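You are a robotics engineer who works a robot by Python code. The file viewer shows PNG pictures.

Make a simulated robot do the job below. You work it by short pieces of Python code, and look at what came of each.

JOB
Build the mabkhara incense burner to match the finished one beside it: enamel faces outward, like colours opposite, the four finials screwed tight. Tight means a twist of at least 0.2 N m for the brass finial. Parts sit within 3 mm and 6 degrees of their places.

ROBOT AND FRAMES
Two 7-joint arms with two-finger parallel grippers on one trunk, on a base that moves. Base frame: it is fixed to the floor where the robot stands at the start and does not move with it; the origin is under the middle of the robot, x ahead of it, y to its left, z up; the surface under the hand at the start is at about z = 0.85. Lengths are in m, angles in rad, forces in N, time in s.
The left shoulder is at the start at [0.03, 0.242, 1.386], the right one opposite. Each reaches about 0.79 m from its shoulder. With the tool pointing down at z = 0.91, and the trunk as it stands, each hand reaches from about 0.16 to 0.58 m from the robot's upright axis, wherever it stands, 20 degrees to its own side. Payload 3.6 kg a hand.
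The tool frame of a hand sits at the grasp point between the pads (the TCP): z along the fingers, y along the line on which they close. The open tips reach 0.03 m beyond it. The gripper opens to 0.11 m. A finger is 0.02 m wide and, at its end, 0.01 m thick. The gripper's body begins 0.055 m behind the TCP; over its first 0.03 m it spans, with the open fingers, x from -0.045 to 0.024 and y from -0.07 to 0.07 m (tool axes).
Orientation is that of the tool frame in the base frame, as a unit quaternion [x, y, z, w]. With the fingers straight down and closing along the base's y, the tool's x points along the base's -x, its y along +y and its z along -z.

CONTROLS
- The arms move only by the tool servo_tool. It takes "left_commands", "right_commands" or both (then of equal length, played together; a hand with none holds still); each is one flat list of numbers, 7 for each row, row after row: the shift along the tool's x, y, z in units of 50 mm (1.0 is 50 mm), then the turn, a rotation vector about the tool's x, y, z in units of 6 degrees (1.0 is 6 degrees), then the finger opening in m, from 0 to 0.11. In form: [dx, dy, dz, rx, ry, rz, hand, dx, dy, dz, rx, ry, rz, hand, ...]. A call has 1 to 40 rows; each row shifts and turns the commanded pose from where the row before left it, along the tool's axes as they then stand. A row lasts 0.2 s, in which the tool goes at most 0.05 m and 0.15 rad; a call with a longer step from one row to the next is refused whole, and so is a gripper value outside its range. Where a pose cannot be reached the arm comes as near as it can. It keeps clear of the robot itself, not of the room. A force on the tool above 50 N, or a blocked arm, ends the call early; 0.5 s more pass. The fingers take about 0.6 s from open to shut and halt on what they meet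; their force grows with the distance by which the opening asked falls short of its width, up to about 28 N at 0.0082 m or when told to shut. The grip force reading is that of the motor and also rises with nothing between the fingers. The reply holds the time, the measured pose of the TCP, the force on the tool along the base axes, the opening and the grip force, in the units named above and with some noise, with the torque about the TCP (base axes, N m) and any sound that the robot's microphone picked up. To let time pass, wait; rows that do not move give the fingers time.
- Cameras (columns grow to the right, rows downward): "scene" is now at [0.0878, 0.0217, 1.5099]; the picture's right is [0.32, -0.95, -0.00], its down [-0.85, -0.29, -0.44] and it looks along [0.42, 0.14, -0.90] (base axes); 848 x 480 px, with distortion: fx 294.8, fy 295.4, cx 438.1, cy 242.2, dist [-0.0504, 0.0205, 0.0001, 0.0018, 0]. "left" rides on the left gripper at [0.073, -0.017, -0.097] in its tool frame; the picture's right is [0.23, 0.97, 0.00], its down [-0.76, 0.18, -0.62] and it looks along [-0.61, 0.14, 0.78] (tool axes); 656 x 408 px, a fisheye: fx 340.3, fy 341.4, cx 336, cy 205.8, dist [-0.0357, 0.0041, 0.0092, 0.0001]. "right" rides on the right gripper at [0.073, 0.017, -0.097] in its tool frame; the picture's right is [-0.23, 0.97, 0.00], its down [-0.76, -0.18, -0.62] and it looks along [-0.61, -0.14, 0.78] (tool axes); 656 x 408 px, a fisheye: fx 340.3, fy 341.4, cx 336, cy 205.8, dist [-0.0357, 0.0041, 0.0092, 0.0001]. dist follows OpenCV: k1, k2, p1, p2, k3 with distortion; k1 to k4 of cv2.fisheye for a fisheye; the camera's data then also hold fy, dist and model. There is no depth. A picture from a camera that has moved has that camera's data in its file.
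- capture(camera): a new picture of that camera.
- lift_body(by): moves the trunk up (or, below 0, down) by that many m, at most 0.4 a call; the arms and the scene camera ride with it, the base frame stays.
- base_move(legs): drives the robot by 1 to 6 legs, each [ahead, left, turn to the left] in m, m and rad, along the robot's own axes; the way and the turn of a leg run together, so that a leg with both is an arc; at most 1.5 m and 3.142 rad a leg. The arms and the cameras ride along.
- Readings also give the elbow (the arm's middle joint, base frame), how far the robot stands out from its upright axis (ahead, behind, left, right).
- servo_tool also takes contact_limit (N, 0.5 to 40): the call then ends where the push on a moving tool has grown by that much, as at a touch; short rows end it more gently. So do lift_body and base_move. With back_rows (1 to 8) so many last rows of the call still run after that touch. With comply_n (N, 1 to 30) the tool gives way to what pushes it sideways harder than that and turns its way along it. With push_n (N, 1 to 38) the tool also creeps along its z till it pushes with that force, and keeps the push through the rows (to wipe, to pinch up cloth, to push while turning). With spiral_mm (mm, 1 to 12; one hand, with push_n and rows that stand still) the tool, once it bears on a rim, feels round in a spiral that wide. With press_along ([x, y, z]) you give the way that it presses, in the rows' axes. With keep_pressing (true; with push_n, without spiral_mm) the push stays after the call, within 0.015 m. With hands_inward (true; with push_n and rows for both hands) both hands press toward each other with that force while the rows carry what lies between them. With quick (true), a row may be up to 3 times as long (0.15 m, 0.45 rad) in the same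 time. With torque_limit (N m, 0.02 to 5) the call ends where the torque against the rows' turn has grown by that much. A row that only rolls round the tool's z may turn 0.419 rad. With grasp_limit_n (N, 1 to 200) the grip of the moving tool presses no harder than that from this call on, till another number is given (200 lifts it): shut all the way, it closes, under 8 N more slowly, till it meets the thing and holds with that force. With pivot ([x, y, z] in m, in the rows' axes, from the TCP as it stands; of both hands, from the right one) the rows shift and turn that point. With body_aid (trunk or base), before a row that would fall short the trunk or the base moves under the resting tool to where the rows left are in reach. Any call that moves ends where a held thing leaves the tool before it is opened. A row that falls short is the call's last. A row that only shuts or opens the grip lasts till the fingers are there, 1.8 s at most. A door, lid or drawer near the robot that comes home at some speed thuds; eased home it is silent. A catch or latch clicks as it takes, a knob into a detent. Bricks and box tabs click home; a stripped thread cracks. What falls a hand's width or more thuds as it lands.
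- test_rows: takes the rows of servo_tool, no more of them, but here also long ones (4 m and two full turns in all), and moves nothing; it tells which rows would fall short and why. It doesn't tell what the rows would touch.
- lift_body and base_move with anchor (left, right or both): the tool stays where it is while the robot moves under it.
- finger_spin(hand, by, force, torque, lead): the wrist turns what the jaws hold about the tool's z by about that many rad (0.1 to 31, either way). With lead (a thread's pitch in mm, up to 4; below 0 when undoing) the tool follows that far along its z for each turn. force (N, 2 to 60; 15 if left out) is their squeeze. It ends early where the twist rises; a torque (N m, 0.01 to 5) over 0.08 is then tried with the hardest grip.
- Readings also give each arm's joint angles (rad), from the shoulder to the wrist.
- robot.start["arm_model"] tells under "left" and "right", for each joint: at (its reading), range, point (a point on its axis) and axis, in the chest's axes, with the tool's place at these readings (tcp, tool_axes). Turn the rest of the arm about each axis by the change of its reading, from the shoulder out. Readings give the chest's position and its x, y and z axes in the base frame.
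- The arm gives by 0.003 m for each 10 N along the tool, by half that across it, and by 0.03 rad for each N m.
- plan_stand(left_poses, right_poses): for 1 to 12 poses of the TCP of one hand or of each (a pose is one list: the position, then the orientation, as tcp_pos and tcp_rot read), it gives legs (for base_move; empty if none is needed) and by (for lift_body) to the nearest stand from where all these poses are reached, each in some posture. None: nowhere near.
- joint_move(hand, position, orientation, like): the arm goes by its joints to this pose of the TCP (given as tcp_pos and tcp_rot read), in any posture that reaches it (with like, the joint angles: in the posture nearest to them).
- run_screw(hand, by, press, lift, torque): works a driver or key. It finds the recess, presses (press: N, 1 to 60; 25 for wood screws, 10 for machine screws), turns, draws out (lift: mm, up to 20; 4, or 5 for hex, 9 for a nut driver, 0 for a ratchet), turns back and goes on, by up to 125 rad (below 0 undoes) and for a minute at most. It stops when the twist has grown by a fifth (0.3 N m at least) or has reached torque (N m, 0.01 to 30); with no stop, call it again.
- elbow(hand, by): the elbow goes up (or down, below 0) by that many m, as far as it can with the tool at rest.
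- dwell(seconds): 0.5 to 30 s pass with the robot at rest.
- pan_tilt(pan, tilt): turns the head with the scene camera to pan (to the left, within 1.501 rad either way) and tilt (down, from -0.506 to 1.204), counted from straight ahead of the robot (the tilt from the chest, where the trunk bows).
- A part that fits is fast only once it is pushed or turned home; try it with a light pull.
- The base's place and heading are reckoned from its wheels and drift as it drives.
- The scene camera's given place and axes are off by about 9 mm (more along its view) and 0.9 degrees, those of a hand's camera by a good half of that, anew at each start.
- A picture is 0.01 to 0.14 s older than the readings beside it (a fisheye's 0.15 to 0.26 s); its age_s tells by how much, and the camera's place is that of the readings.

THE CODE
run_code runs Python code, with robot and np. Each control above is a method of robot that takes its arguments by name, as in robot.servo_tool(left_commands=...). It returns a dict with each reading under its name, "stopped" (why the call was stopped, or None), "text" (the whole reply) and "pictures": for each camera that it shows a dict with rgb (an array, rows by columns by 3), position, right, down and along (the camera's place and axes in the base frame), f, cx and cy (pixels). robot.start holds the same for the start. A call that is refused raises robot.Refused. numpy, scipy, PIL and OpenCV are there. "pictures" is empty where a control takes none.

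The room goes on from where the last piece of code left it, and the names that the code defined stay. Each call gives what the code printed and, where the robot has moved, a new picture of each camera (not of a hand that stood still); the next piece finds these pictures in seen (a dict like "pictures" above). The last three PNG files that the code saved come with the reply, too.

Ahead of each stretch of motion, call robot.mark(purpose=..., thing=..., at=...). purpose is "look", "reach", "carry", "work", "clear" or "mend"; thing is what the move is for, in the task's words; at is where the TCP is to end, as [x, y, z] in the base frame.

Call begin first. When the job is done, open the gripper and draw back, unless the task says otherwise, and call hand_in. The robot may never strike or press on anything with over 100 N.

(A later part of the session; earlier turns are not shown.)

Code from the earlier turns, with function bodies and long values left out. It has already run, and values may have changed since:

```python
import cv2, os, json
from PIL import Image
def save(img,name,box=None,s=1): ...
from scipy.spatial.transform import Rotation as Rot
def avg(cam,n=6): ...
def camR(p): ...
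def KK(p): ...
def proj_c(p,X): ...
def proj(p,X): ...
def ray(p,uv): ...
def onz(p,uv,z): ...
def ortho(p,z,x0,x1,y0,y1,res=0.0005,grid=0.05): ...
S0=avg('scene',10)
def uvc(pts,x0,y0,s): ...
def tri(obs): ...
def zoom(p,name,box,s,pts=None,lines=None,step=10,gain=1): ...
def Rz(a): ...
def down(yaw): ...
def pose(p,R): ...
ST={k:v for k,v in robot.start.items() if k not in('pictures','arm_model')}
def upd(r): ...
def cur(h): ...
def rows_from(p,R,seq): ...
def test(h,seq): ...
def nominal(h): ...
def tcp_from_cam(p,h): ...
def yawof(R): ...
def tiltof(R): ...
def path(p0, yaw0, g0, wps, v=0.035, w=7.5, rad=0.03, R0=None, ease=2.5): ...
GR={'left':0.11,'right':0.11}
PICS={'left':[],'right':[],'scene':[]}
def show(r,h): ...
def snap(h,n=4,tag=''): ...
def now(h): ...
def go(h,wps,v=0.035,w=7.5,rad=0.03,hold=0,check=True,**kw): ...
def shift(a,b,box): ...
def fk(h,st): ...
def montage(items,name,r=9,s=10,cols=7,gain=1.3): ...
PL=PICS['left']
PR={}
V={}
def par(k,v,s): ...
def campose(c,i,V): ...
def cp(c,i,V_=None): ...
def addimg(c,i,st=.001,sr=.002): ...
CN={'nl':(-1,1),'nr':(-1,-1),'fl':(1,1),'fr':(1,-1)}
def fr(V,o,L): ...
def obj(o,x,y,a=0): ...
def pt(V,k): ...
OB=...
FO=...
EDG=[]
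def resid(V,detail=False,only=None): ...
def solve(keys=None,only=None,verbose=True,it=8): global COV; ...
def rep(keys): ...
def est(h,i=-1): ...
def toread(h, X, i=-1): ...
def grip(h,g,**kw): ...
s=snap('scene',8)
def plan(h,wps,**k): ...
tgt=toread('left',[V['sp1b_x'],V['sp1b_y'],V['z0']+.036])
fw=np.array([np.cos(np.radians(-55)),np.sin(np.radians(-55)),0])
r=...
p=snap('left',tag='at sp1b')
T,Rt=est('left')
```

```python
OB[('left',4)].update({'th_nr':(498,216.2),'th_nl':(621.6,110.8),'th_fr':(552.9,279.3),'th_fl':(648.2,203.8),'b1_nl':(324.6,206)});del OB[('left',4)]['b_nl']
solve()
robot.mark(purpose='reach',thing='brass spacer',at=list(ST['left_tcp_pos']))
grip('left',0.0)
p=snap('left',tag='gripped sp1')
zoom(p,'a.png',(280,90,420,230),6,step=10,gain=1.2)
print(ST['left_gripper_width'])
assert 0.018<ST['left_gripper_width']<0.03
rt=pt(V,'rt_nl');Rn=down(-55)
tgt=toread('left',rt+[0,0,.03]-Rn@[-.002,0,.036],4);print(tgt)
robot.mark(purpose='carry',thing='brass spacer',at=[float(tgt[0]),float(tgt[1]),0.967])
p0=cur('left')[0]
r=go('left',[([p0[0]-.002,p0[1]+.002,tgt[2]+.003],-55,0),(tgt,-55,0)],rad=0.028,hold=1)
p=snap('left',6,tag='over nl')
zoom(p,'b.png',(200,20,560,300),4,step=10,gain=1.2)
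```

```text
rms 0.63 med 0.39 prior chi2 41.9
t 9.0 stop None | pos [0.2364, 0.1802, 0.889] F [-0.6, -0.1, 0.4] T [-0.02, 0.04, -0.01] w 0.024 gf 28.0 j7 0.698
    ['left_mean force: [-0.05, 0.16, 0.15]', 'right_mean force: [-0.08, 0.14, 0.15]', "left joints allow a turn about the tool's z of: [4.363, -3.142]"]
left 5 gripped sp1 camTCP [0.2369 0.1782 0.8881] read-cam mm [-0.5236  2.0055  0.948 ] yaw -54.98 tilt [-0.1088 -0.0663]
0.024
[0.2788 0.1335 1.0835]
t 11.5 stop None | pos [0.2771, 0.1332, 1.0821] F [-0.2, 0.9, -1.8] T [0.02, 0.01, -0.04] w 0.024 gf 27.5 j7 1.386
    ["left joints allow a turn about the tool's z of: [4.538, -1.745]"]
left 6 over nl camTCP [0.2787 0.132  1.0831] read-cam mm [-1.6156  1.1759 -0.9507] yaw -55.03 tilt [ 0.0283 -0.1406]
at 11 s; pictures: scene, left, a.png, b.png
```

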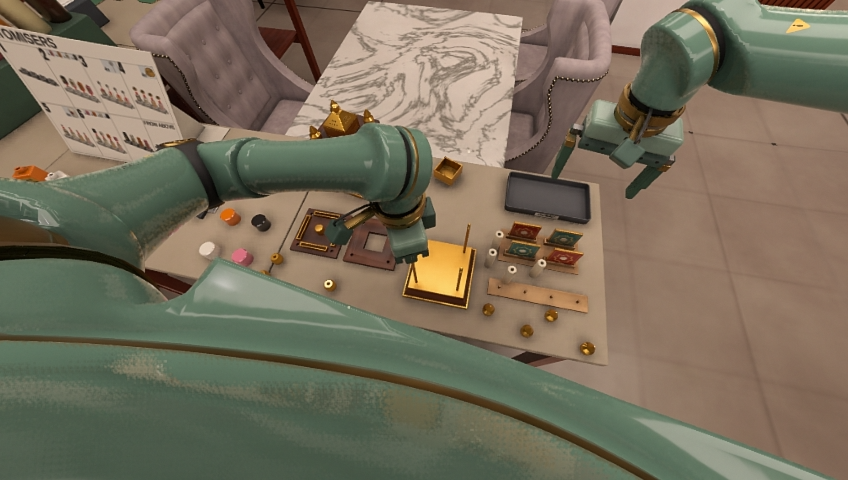

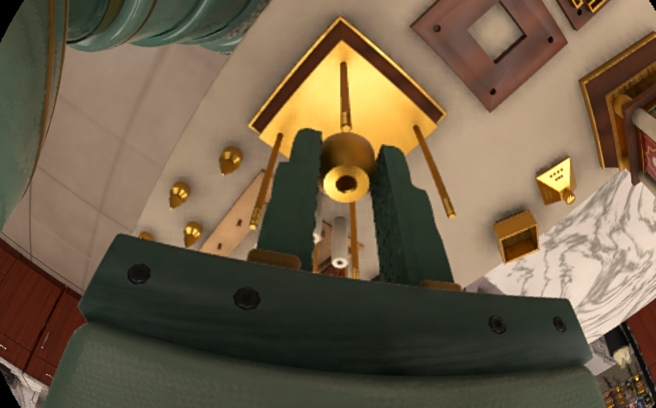

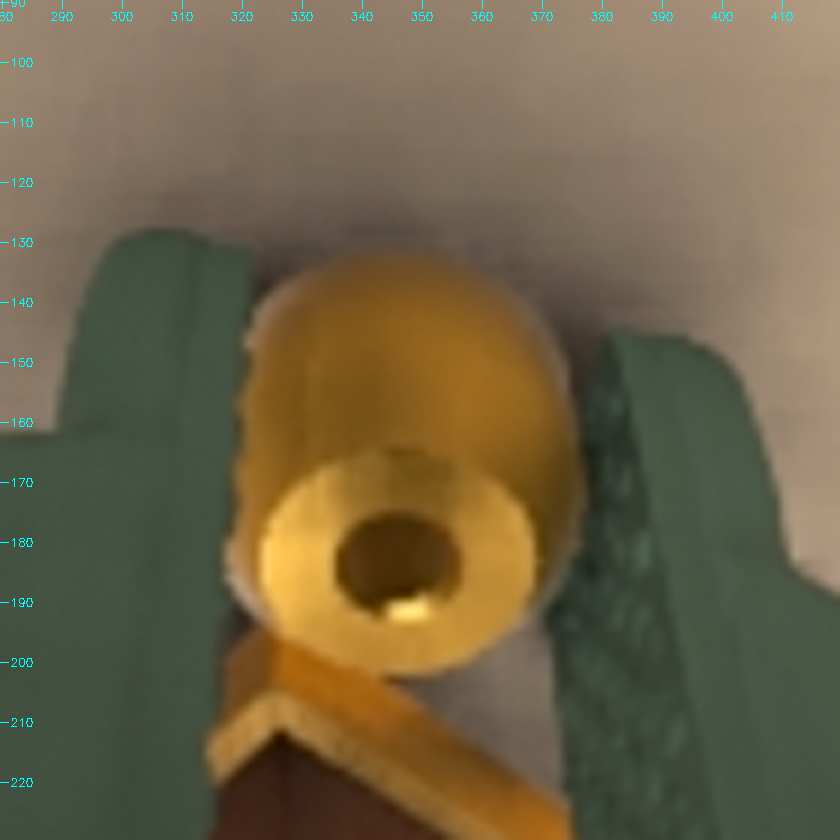

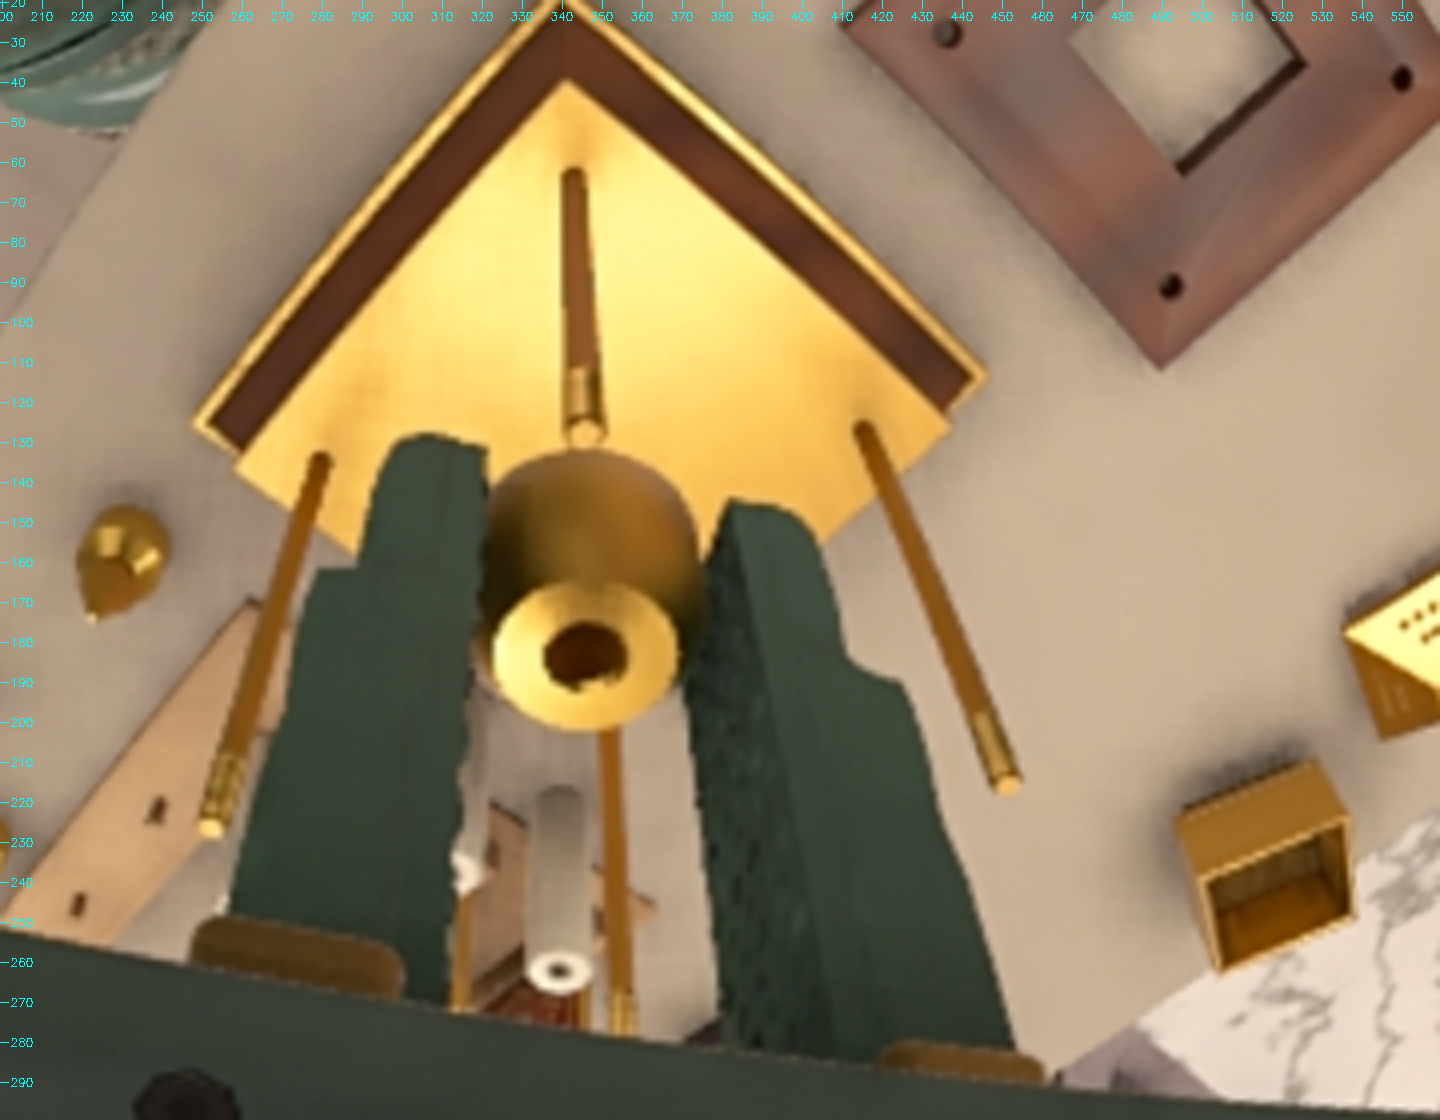

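```python
from scipy.ndimage import map_coordinates, gaussian_filter1d
def greenmask(p):
    if 'gm' not in p:
        im=cv2.GaussianBlur(p['rgb'],(0,0),1).astype(float)
        m=((im[...,1]>im[...,0]*1.03)&(im[...,1]>=im[...,2]*1.03)).astype(np.uint8)
        m=cv2.morphologyEx(m,cv2.MORPH_OPEN,np.ones((3,3),np.uint8))
        p['gm']=cv2.dilate(m,np.ones((7,7),np.uint8))
    return p['gm']
def wproj(c,i,nm,X):
    C,R,T,Rt=campose(c,i,V)
    if nm.startswith('H'): X=T+X@Rt.T
    return proj_c(PICS[c][i],(X-C)@R)
def addedge(c,i,nm,fn,ts,win=2.5,sg=None,minG=6,mask=True,excl=None,pol=0):
    # fn(V,t)->points ; finds the nearest strong edge along the normal
    global EDG
    EDG=[e for e in EDG if not(e[0]==c and e[1]==i and e[2]==nm)]
    p=PICS[c][i];ts=np.array(ts,float)
    uv=wproj(c,i,nm,fn(V,ts));tg=wproj(c,i,nm,fn(V,ts+1e-3))-uv
    n=np.stack([-tg[:,1],tg[:,0]],1);n/=np.linalg.norm(n,axis=1)[:,None]+1e-12
    o=np.arange(-win-1,win+1.01,.1);S=uv[:,None]+o[None,:,None]*n[:,None]
    im=p['rgb'].astype(float);H,W=im.shape[:2]
    pr=np.stack([map_coordinates(im[...,k],[S[...,1],S[...,0]],order=3,mode='nearest') for k in range(3)],-1)
    d=gaussian_filter1d(pr,4,axis=1,order=1)*10
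    g=np.linalg.norm(d,axis=2)
    if pol: g=g*(np.sign(d.sum(2))==pol)
    ok=[];U=[]
    gm=greenmask(p) if mask else None
    for j in range(len(ts)):
        u,v=uv[j]
        if not(4<u<W-5 and 3<v<H-4): continue
        if mask and gm[int(round(v)),int(round(u))]: continue
        if excl is not None and excl(u,v): continue
        pk=[k for k in range(1,len(o)-1) if abs(o[k])<=win and g[j,k]>=g[j,k-1] and g[j,k]>g[j,k+1] and g[j,k]>minG]
        if not pk: continue
        k=max(pk,key=lambda k:g[j,k]*np.exp(-.5*(o[k]/win*1.5)**2))
        ok.append(j);U.append(S[j,k])
    if len(ok)<3: return 0
    tt=ts[ok]
    EDG.append((c,i,nm,(lambda V,fn=fn,tt=tt:fn(V,tt)),np.array(U),n[ok],(sg or .3)*max(1,np.sqrt(len(ok)/4))))
    return len(ok)
def val(V,x): return V[x] if isinstance(x,str) else (x(V) if callable(x) else x)
SD={'n':((-1,1),(-1,-1)),'r':((-1,-1),(1,-1)),'f':((1,-1),(1,1)),'l':((1,1),(-1,1))}
def side(o,w,z,s):
    a,b=np.array(SD[s])
    return lambda V,t:fr(V,o,np.c_[(a+(b-a)*t[:,None])*val(V,w),np.full(len(t),val(V,z))])
def circ(o,cn,rad,z):
    s=np.array(CN[cn]) if cn else np.zeros(2)
    return lambda V,t:fr(V,o,np.c_[s[0]*V['a']+val(V,rad)*np.cos(t),s[1]*V['a']+val(V,rad)*np.sin(t),np.full(len(t),val(V,z))])
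def rodsil(c,i,cn,sgn,rad='rr',o='b'):
    C=campose(c,i,V)[0];s=np.array(CN[cn]);X=fr(V,o,[s[0]*V['a'],s[1]*V['a'],0])[0]
    d=(X-C)[:2];D=np.linalg.norm(d);d/=D;k=V[rad]/D
    e=np.r_[sgn*np.array([-d[1],d[0]])*np.sqrt(1-k*k)-k*d,0]
    return lambda V,t:fr(V,o,np.c_[np.full(len(t),s[0]*V['a']),np.full(len(t),s[1]*V['a']),t])+e*V[rad]
def hcirc(o,rad,dz=0):
    def f(V,t):
        L=np.c_[val(V,rad)*np.cos(t),val(V,rad)*np.sin(t),np.full(len(t),val(V,dz))]
        return L@Rot.from_rotvec([V[o+'_r0'],V[o+'_r1'],V[o+'_r2']]).as_matrix().T+[V[o+'_X'],V[o+'_Y'],V[o+'_Z']]
    return f
def held(o,x,y,z,s=(.003,.001,.002),sr=(.01,.03,.001)):
    for k,v,q in zip('XYZ',(x,y,z),s): V.pop(o+'_'+k,0);par(o+'_'+k,v,q)
    for j in range(3): V.pop(f'{o}_r{j}',0);par(f'{o}_r{j}',0,sr[j])
def overlay(c,i,name,box,s,extra=None,gain=1.2):
    p=PICS[c][i];x0,y0,x1,y1=box
    zoom(p,name,box,s,gain=gain,step=20);im=np.array(Image.open(name))
    f=lambda u:(np.array(u,float)-[x0,y0]+.5)*s-.5
    for e in EDG:
        if e[0]==c and e[1]==i:
            for u,w in zip(wproj(c,i,e[2],e[3](V)),e[4]):
                cv2.circle(im,tuple(np.round(f(w)*16).astype(int)),20,(255,0,255),-1,cv2.LINE_AA,4)
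                cv2.circle(im,tuple(np.round(f(u)*16).astype(int)),20,(0,255,0),-1,cv2.LINE_AA,4)
    if extra is not None:
        for nm,X in extra: cv2.polylines(im,[np.round(f(wproj(c,i,nm,X))*16).astype(np.int32)],False,(0,255,255),1,cv2.LINE_AA,4)
    Image.fromarray(im).save(name)
TC=np.linspace(0,2*np.pi,24,endpoint=False);TL=np.linspace(.05,.95,24)
for k,v in dict(rr=.0027,rtr=.002,spr=.009,spb=.004,thr=.0035,fhr=.0035).items(): par(k,v,.002)
def vis_sides(c,i,o):
    C=campose(c,i,V)[0];a=V[o+'_a'];L=Rz(-np.degrees(a))[:2,:2]@(C[:2]-[V[o+'_x'],V[o+'_y']])
    return {'n':-L[0],'f':L[0],'l':L[1],'r':-L[1]}
def base_edges(c,i,rods=CN,tops=CN,win=2.5,zlo=.045,excl=None,sides='nrfl'):
    vs=vis_sides(c,i,'b')
    for s in sides:
        addedge(c,i,'b2'+s,side('b','bs2','bh2',s),TL,win,excl=excl)
    for k in rods:
        for sg in(-1,1): addedge(c,i,f'rod{k}{sg}',rodsil(c,i,k,sg),np.linspace(zlo,.145,20),min(win,2.5),excl=excl,sg=.25)
    for k in tops: addedge(c,i,'rtop'+k,circ('b',k,'rtr','rh'),TC[::2],1.5,excl=excl,sg=.3)
def top_edges(c,i,win=2,holes=CN,sides=True):
    vs=vis_sides(c,i,'t')
    for s in ('nrfl' if sides else ''):
        addedge(c,i,'t'+s,side('t','ts','tt',s),TL,win)
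    for k in holes: addedge(c,i,'th'+k,circ('t',k,'thr','tt'),TC[::2],1.5,sg=.25)
addimg('left',6)
OB[('left',6)]={'b2_nl':(341,39),'b2_fl':(437.3,126),'b2_nr':(257.7,136.3),'b1_nr':(247.3,125.5),'b1_fl':(446.3,113.3),'rt_nl':(345.5,127.6),'rt_fl':(451.3,215.6),'rt_nr':(252.3,226.2),'th_nr':(436.5,27.7),'th_fr':(492.2,91),'th_fl':(550,39),'t_fr':(489.5,112.3)}
FO[('left',6)]={'L':(321.5,131.3),'R':(381.7,144)}
solve()
held('s1',-.001,0,.0106)
ex=lambda u,v:(310<u<385 and 131<v<204) or (330<u<350 and 214<v<270)
for n in range(2):
    base_edges('left',6,tops=['nl','fl','nr'],excl=ex,sides='nl');top_edges('left',6);top_edges('left',1);top_edges('left',2,holes=['nl','fl']);top_edges('left',4);top_edges('left',3,holes=['nl','fl'])
    base_edges('left',1,rods=['nl','fl','nr'],tops=[],sides='l')
    addedge('left',6,'Hs1o',hcirc('s1','spr'),TC,3,mask=False);addedge('left',6,'Hs1i',hcirc('s1','spb'),TC,3,mask=False)
    solve()
rep([k for k in PR if '#' not in k and not k.startswith('right') and COV[k]<.015]);rep([k for k in PR if '#' in k and 'left' in k])
overlay('left',6,'a.png',(230,0,580,290),4);overlay('left',1,'b.png',(100,0,450,270),4)
```

```text
rms 0.67 med 0.35 prior chi2 53.6
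rms 0.58 med 0.25 prior chi2 83.1
rms 0.58 med 0.26 prior chi2 82.5
left_t0=-0.54±0.47  left_r0=0.25±0.06  left_t1=-3.66±0.25  left_r1=-0.43±0.07  left_t2=-0.61±0.86  left_r2=0.07±0.12  scene_t0=4.64±1.57  scene_r0=-0.00±0.11  scene_t1=-4.97±1.59  scene_r1=-0.45±0.12  scene_t2=2.22±1.83  scene_r2=0.13±0.15  z0=850.86±1.23  b_x=330.24±0.73  b_y=90.61±0.69  b_a=7.22±0.14  t_x=352.95±0.65  t_y=269.13±0.50  t_a=7.30±0.13  f_x=334.56±0.80  f_y=412.41±0.71  f_a=7.33±0.23  m_x=541.04±1.07  m_y=408.25±0.84  m_a=-2.71±0.24  lid_x=577.12±1.44  lid_y=252.80±0.86  lid_a=-3.78±0.55  sp1_x=205.77±0.70  sp1_y=256.58±0.68  sp2_x=213.61±0.73  sp2_y=320.33±0.60  sp3_x=230.84±1.26  sp3_y=476.00±1.49  a=45.80±0.13  ts=63.74±0.18  tt=9.12±0.41  tq=24.24±0.20  fs=61.63±0.35  ft=7.34±0.59  bs=74.45±0.26  bh1=9.76±0.61  bs2=61.74±0.21  bh2=38.96±0.53  rh=168.44±0.64  sph=25.88±0.94  mth=154.45±1.04  mfh=197.29±0.76  lids=29.02±0.32  lidh=6.97±1.69  fw=9.49±0.12  fz=30.02±0.49  fg=0.95±0.19  sp1b_x=236.62±0.77  sp1b_y=177.48±0.73  rr=2.75±0.03  rtr=1.88±0.06  spr=9.00±0.18  spb=4.16±0.10  thr=3.72±0.03  fhr=3.50±2.00  s1_X=-1.18±1.20  s1_Y=-0.29±0.34  s1_Z=10.76±1.72  s1_r0=0.17±0.53  s1_r2=-0.00±0.06
left#0_t0=-0.44±0.79  left#0_r0=-0.03±0.10  left#0_t1=-0.11±0.73  left#0_r1=0.00±0.10  left#0_t2=-1.13±0.76  left#0_r2=-0.03±0.11  left#1_t0=2.28±0.51  left#1_r0=-0.05±0.08  left#1_t1=0.85±0.53  left#1_r1=0.03±0.07  left#1_t2=1.87±0.51  left#1_r2=0.72±0.06  left#2_t0=1.74±0.52  left#2_r0=0.03±0.09  left#2_t1=-0.74±0.52  left#2_r1=0.02±0.08  left#2_t2=1.19±0.52  left#2_r2=-0.10±0.07  left#3_t0=-0.09±0.60  left#3_r0=0.01±0.10  left#3_t1=-0.17±0.49  left#3_r1=-0.04±0.09  left#3_t2=-0.55±0.66  left#3_r2=-0.17±0.08  left#4_t0=-2.24±0.48  left#4_r0=-0.03±0.08  left#4_t1=0.70±0.47  left#4_r1=0.02±0.07  left#4_t2=-0.06±0.55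  left#4_r2=-0.15±0.07  left#6_t0=-1.37±0.49  left#6_r0=-0.02±0.07  left#6_t1=-0.42±0.51  left#6_r1=-0.05±0.07  left#6_t2=-1.37±0.54  left#6_r2=-0.21±0.06
at 11 s; pictures: a.png, b.png
```

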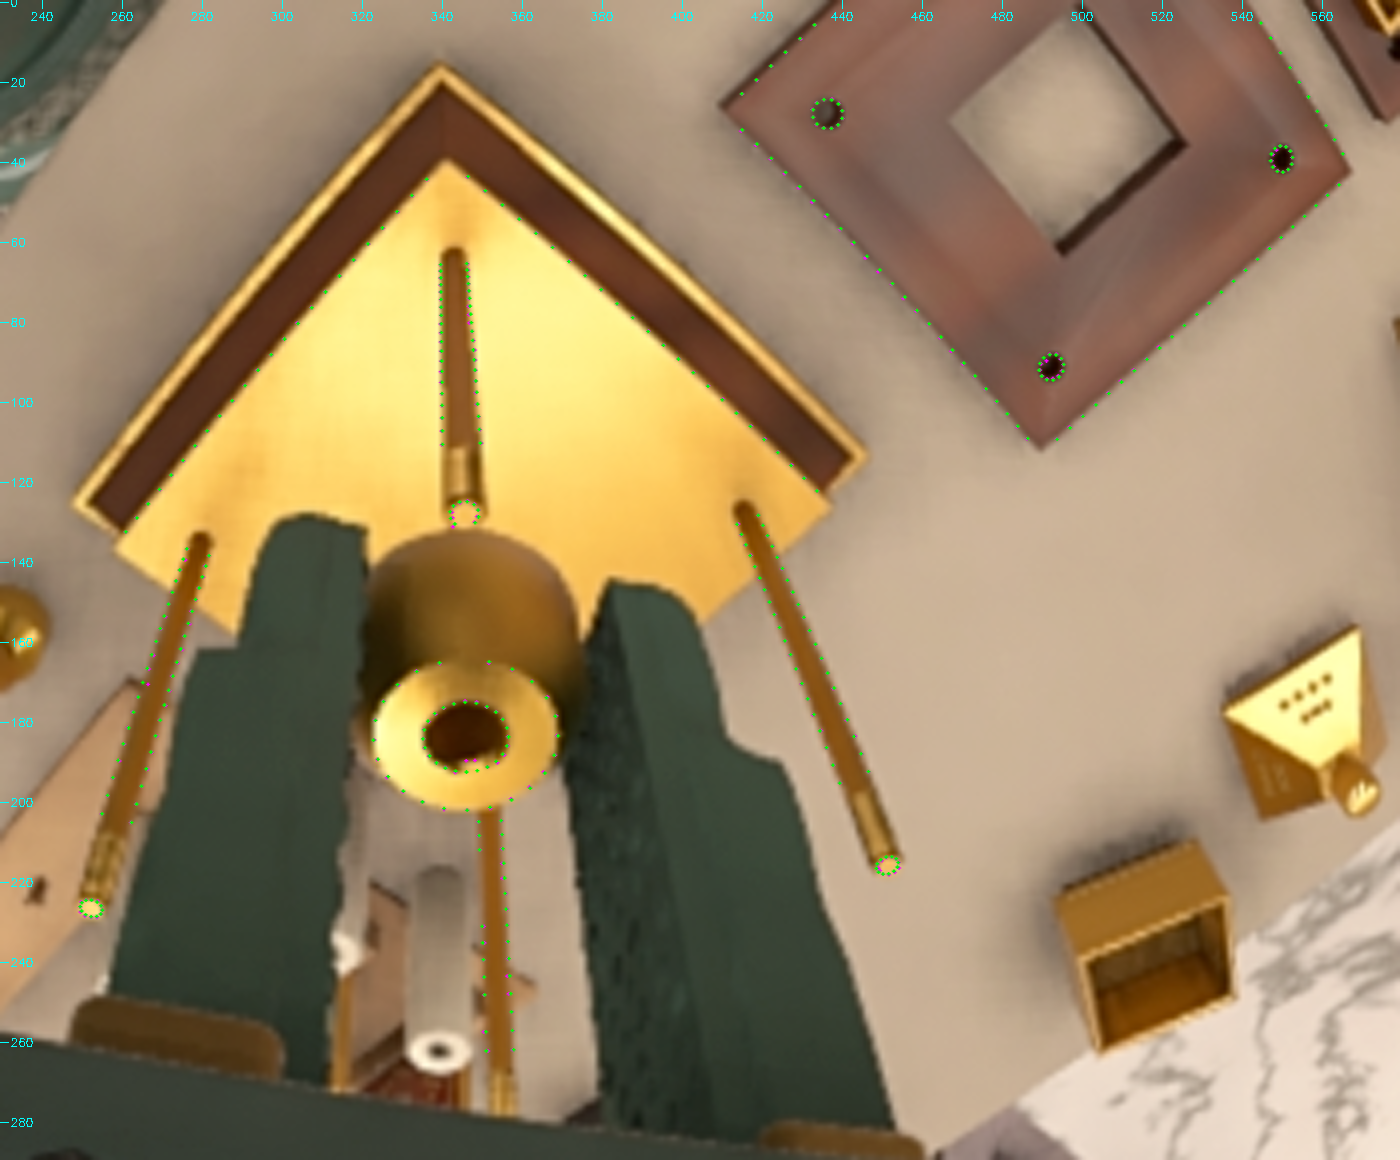

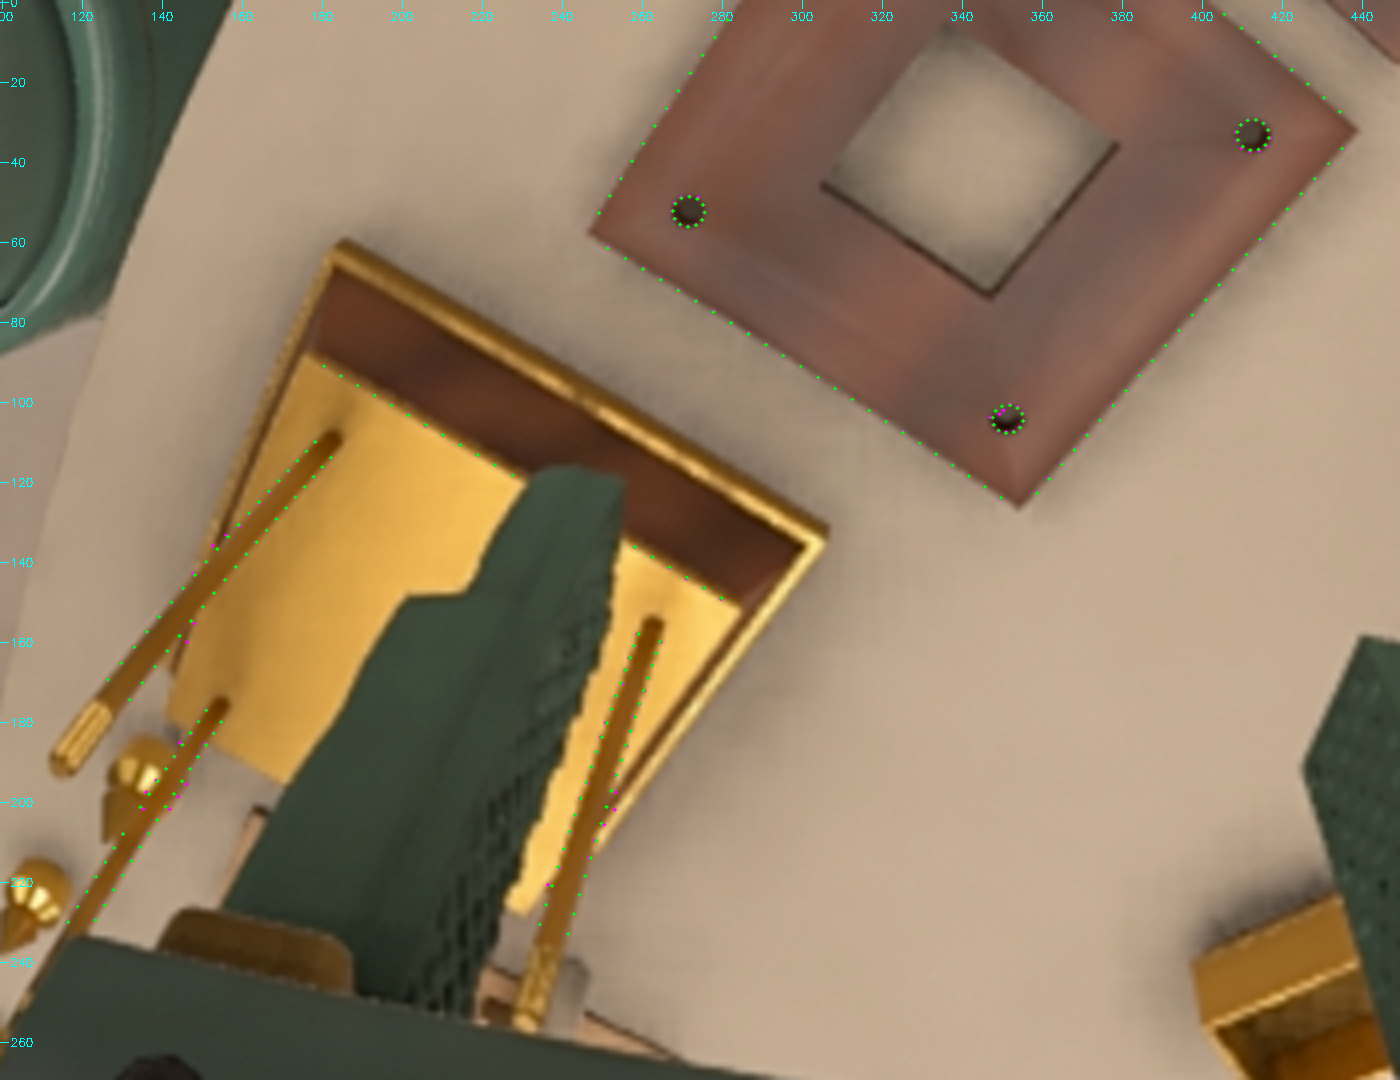

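```python
r=upd(robot.dwell(seconds=0.5));show(r,'left')
p=snap('left',6,tag='over nl still')
print(shift(PL[6]['rgb'],PL[7]['rgb'],(250,10,450,120)),shift(PL[4]['rgb'],PL[5]['rgb'],(490,90,640,280)))
for i in(1,2,3,4,6): addimg('left',i,.002,.006)
addimg('left',7);addimg('left',5)
for j in range(3):
    for k in 'tr': V[f'left#7_{k}{j}']=V[f'left#6_{k}{j}']
V['left#5_t0']=-.001;V['left#5_t1']=-.001
OB[('left',7)]={}
del OB[('left',7)]
for n in range(2):
    base_edges('left',7,tops=['nl','fl','nr'],excl=ex,sides='nl');top_edges('left',7)
    top_edges('left',5,win=4 if n==0 else 2)
    addedge('left',7,'Hs1o',hcirc('s1','spr'),TC,3,mask=False);addedge('left',7,'Hs1i',hcirc('s1','spb'),TC,3,mask=False)
    solve()
GL=['left_t0','left_t1','left_t2','left_r0','left_r1','left_r2','z0','a','rh','bh2','sph','spr','spb','b_x','b_y','b_a']
rep(GL+['s1_X','s1_Y','s1_Z','s1_r1']);
for i in range(8): rep([k for k in PR if f'left#{i}_' in k])
T,Rt=est('left');print(Rt.T@(pt(V,'rt_nl')-T),Rt.T@[0,0,-1])
```

```text
t 12.0 stop None | pos [0.277, 0.1334, 1.0821] F [0.5, -0.3, -1.0] T [0.0, -0.01, -0.01] w 0.024 gf 28.4 j7 1.384
    ['left_mean force: [-0.01, 0.14, -0.91]', 'right_mean force: [-0.56, -0.13, -0.18]']
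left 7 over nl still camTCP [0.2786 0.1322 1.0829] read-cam mm [-1.5902  1.1905 -0.8437] yaw -55.04 tilt [ 0.0165 -0.1457]
(array([ 0.2582, -0.1559], dtype=float32), 0.9967533013071366) (array([ 1.4223, -1.5403], dtype=float32), 0.9918756646847618)
rms 0.57 med 0.24 prior chi2 29.5
rms 0.55 med 0.25 prior chi2 29.4
left_t0=-0.50±0.48  left_t1=-3.56±0.28  left_t2=-0.28±0.86  left_r0=0.22±0.07  left_r1=-0.49±0.08  left_r2=0.17±0.13  z0=851.12±1.36  a=45.88±0.15  rh=168.37±0.67  bh2=39.08±0.53  sph=25.73±0.95  spr=8.99±0.17  spb=4.16±0.09  b_x=331.54±0.77  b_y=90.51±0.71  b_a=7.34±0.14  s1_X=-1.12±1.20  s1_Y=-0.31±0.34  s1_Z=10.79±1.72  s1_r1=0.40±0.91
left#0_t0=-0.07±0.83  left#0_r0=-0.01±0.10  left#0_t1=0.41±0.76  left#0_r1=-0.01±0.10  left#0_t2=-0.62±0.79  left#0_r2=-0.02±0.11
left#1_t0=2.98±0.60  left#1_r0=-0.05±0.11  left#1_t1=1.33±0.68  left#1_r1=0.06±0.09  left#1_t2=2.75±0.58  left#1_r2=0.99±0.08
left#2_t0=2.36±0.65  left#2_r0=0.07±0.14  left#2_t1=-0.61±0.69  left#2_r1=0.12±0.12  left#2_t2=2.07±0.66  left#2_r2=0.06±0.10
left#3_t0=0.85±0.84  left#3_r0=0.06±0.21  left#3_t1=0.13±0.64  left#3_r1=-0.09±0.16  left#3_t2=-0.49±0.99  left#3_r2=-0.07±0.11
left#4_t0=-1.66±0.58  left#4_r0=-0.08±0.11  left#4_t1=0.94±0.57  left#4_r1=0.07±0.09  left#4_t2=0.71±0.68  left#4_r2=-0.05±0.10
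left#5_t0=-0.52±0.57  left#5_r0=-0.03±0.08  left#5_t1=-0.00±0.54  left#5_r1=0.04±0.08  left#5_t2=0.01±0.66  left#5_r2=-0.06±0.08
left#6_t0=-0.44±0.56  left#6_r0=0.01±0.09  left#6_t1=-0.40±0.56  left#6_r1=-0.01±0.08  left#6_t2=-0.65±0.59  left#6_r2=-0.01±0.08
left#7_t0=-0.57±0.55  left#7_r0=-0.02±0.08  left#7_t1=-0.62±0.55  left#7_r1=-0.07±0.08  left#7_t2=-0.56±0.58  left#7_r2=-0.04±0.08
[-0.0022  0.001   0.0629] [0.0032 0.0004 1.    ]
at 12 s; pictures: scene
```

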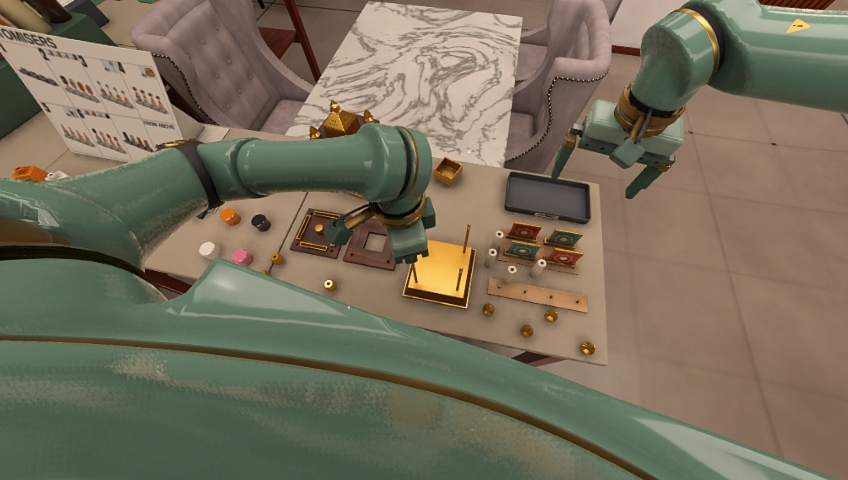

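```python
CONS={}
_resid=resid
def resid(V,detail=False,only=None):
    r=_resid(V,detail,only)
    if detail: return r
    ex=[np.atleast_1d(f(V)) for k,(im,f) in CONS.items() if not only or im in only]
    return np.concatenate([r]+ex)
def tie(o,c,i,z,sg=.0003):
    def f(V):
        C,R,T,Rt=campose(c,i,V);X=T+Rt@[V[o+'_X'],V[o+'_Y'],V[o+'_Z']]
        ax=Rt@Rot.from_rotvec([V[o+'_r0'],V[o+'_r1'],V[o+'_r2']]).as_matrix()[:,2]
        return np.r_[(X[2]-V['z0']-val(V,z))/sg,ax[:2]/.008]
    CONS[o]=((c,i),f)
tie('s1','left',5,'sph');solve()
def offs(o,h,i,target,L):
    # world offset from the held thing's bottom to the target
    T,Rt=est(h,i);B=T+Rt@(np.array([V[o+'_X'],V[o+'_Y'],V[o+'_Z']])+Rot.from_rotvec([V[o+'_r0'],V[o+'_r1'],V[o+'_r2']]).as_matrix()@[0,0,L])
    return target-B
rep(['s1_X','s1_Y','s1_Z','s1_r1','sph'])
d=offs('s1','left',7,pt(V,'rt_nl'),V['sph']);print(d*1000)
def rel(h,steps,g=None,hold=0,Rt=None,**kw):
    Rt=cur(h)[1] if Rt is None else Rt
    g=GR[h] if g is None else g
    rows=[]
    for s in steps: rows+=list(Rt.T@np.array(s,float)/.05)+[0,0,0,g]
    rows+=[0,0,0,0,0,0,g]*hold
    r=upd(robot.servo_tool(**{h+'_commands':[float(x) for x in rows]},**kw));GR[h]=g;show(r,h);return r
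T,Rt=est('left',7);p0=cur('left')[0]
dz=d[2]
steps=[[d[0]*.6,d[1]*.6,-.005],[d[0]*.4,d[1]*.4,-.005]]+[[0,0,(dz+.010-.016)/6]]*6
r=rel('left',steps,Rt=Rt,contact_limit=4,hold=1)
print((cur('left')[0]-p0)*1000,np.sum(steps,0)*1000)
p=snap('left',4,tag='on nl')
zoom(p,'a.png',(280,40,420,230),5,step=10,gain=1.2)
```

```text
rms 0.55 med 0.25 prior chi2 29.0
s1_X=-1.31±0.67  s1_Y=-0.26±0.21  s1_Z=11.04±1.07  s1_r1=0.08±0.42  sph=25.80±0.89
[  1.5805  -0.1049 -25.9807]
t 14.0 stop None | pos [0.2791, 0.1336, 1.0409] F [-1.3, 0.3, -0.4] T [0.01, 0.07, 0.0] w 0.024 gf 28.0 j7 1.232
    ["left joints allow a turn about the tool's z of: [4.363, -1.745]"]
[  2.1   0.2 -41.2] [  1.5805  -0.1049 -41.9807]
left 8 on nl camTCP [0.28   0.1309 1.039 ] read-cam mm [-0.8698  2.6855  1.9088] yaw -55.05 tilt [ 0.0717 -0.2521]
at 14 s; pictures: scene, left, a.png
```

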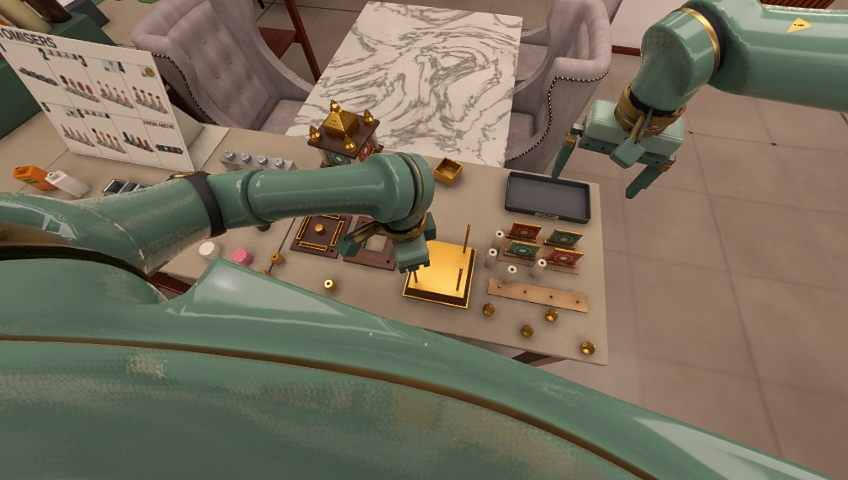

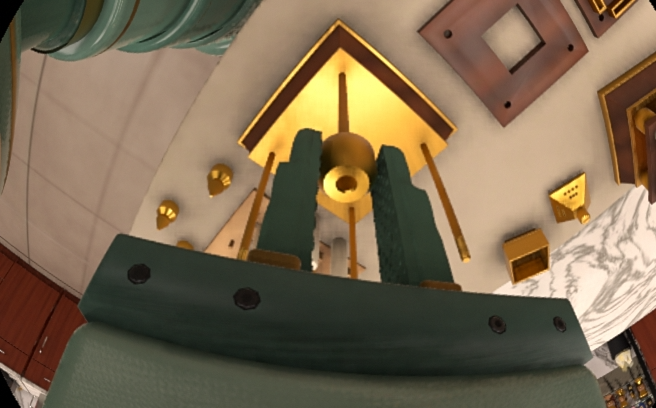

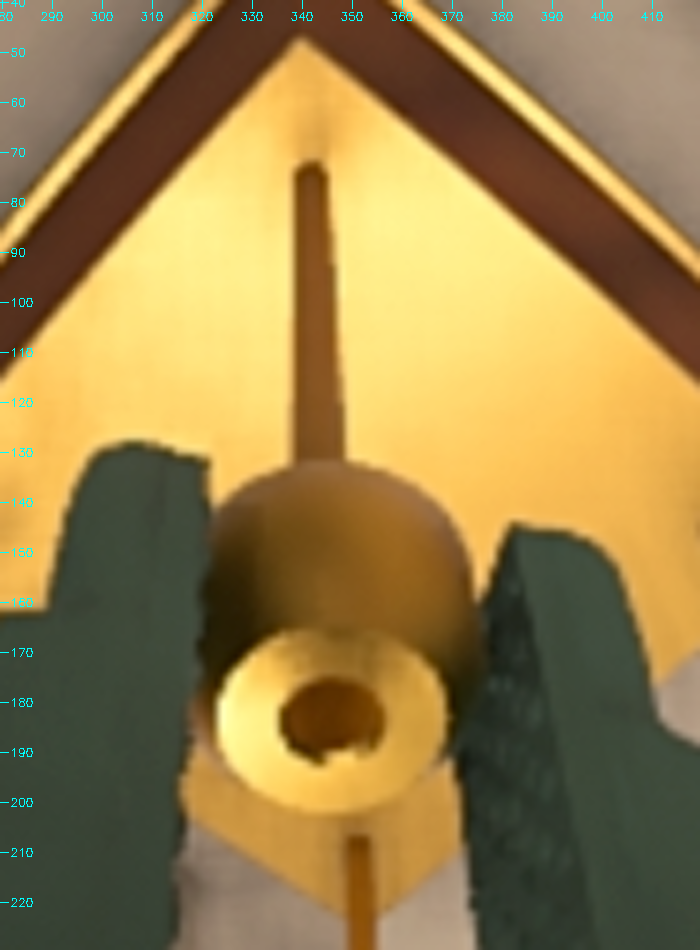

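```python
def imkeys(c,i): return [f'{c}#{i}_{k}{j}' for k in 'tr' for j in range(3)]
def seed(c,i,j):
    addimg(c,i,.0012,.002)
    for a,b in zip(imkeys(c,i),imkeys(c,j)): V[a]=V[b]
def fitimg(c,i,edges,extra=(),wins=(4,2.5,2)):
    for w in wins:
        edges(w);solve(imkeys(c,i)+list(extra),only={(c,i)},verbose=(w==wins[-1]))
    rep(imkeys(c,i)+list(extra))
    T,Rt=est(c,i);print('T',T*1000,'read-T',(np.array(PICS[c][i]['st'][c+'_tcp_pos'])-T)*1000)
seed('left',8,7)
ex8=lambda u,v:(310<u<385 and 129<v<204) or (325<u<350 and 224<v<280)
fitimg('left',8,lambda w:(base_edges('left',8,tops=['fl'],excl=ex8,sides='nl',win=w),top_edges('left',8,win=w)))
T7=est('left',7)[0];print('T7',T7*1000,'read-T',(np.array(PL[7]['st']['left_tcp_pos'])-T7)*1000)
print(offs('s1','left',8,pt(V,'rt_nl'),V['sph'])*1000)
overlay('left',8,'a.png',(230,0,600,290),4)
```

```text
rms 0.46 med 0.25 prior chi2 11.3
left#8_t0=0.20±0.14  left#8_t1=0.73±0.11  left#8_t2=3.87±0.15  left#8_r0=0.08±0.04  left#8_r1=0.00±0.05  left#8_r2=-0.02±0.03
T [ 280.1656  131.6475 1042.8605] read-T [-1.0656  1.9525 -1.9605]
T7 [ 278.014   131.594  1082.3805] read-T [-1.014   1.806  -0.2805]
[-0.5588 -0.1512 13.5393]
at 14 s; pictures: a.png
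```

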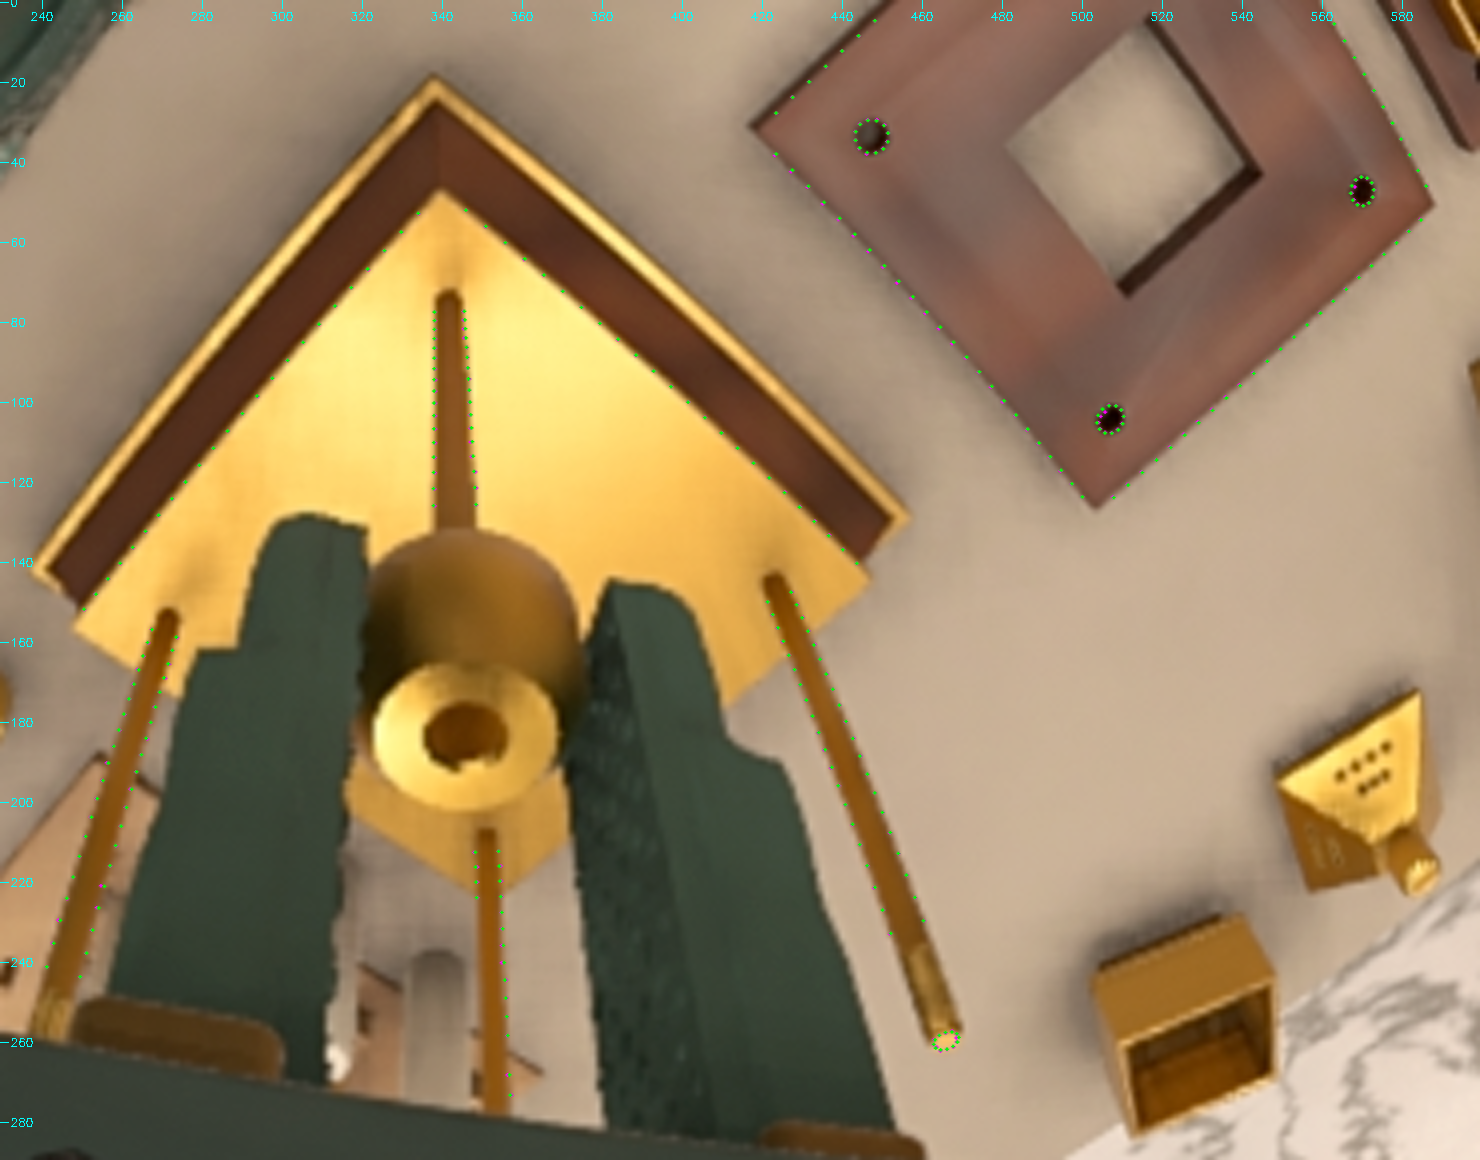

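```python
T,Rt=est('left',8);p0=cur('left')[0]
steps=[[-.0004,-.0001,-.01]]+[[0,0,-.01]]*6
r=rel('left',steps,Rt=Rt,contact_limit=5,hold=2)
print((cur('left')[0]-p0)*1000)
p=snap('left',4,tag='down nl')
zoom(p,'a.png',(250,20,450,290),4,step=10,gain=1.2)
```

```text
t 17.7 stop None | pos [0.278, 0.1316, 0.9691] F [-0.1, -0.2, 0.2] T [0.01, 0.0, -0.02] w 0.024 gf 27.6 j7 0.96
    ['left_mean force: [0.02, -0.2, -0.71]', 'right_mean force: [0.08, 0.01, -0.02]', "left joints allow a turn about the tool's z of: [4.014, -2.618]"]
[ -1.1  -2.  -71.8]
left 9 down nl camTCP [0.2797 0.1312 0.9698] read-cam mm [-1.7078  0.4432 -0.6812] yaw -55.04 tilt [ 0.0277 -0.1759]
at 18 s; pictures: scene, left, a.png
```

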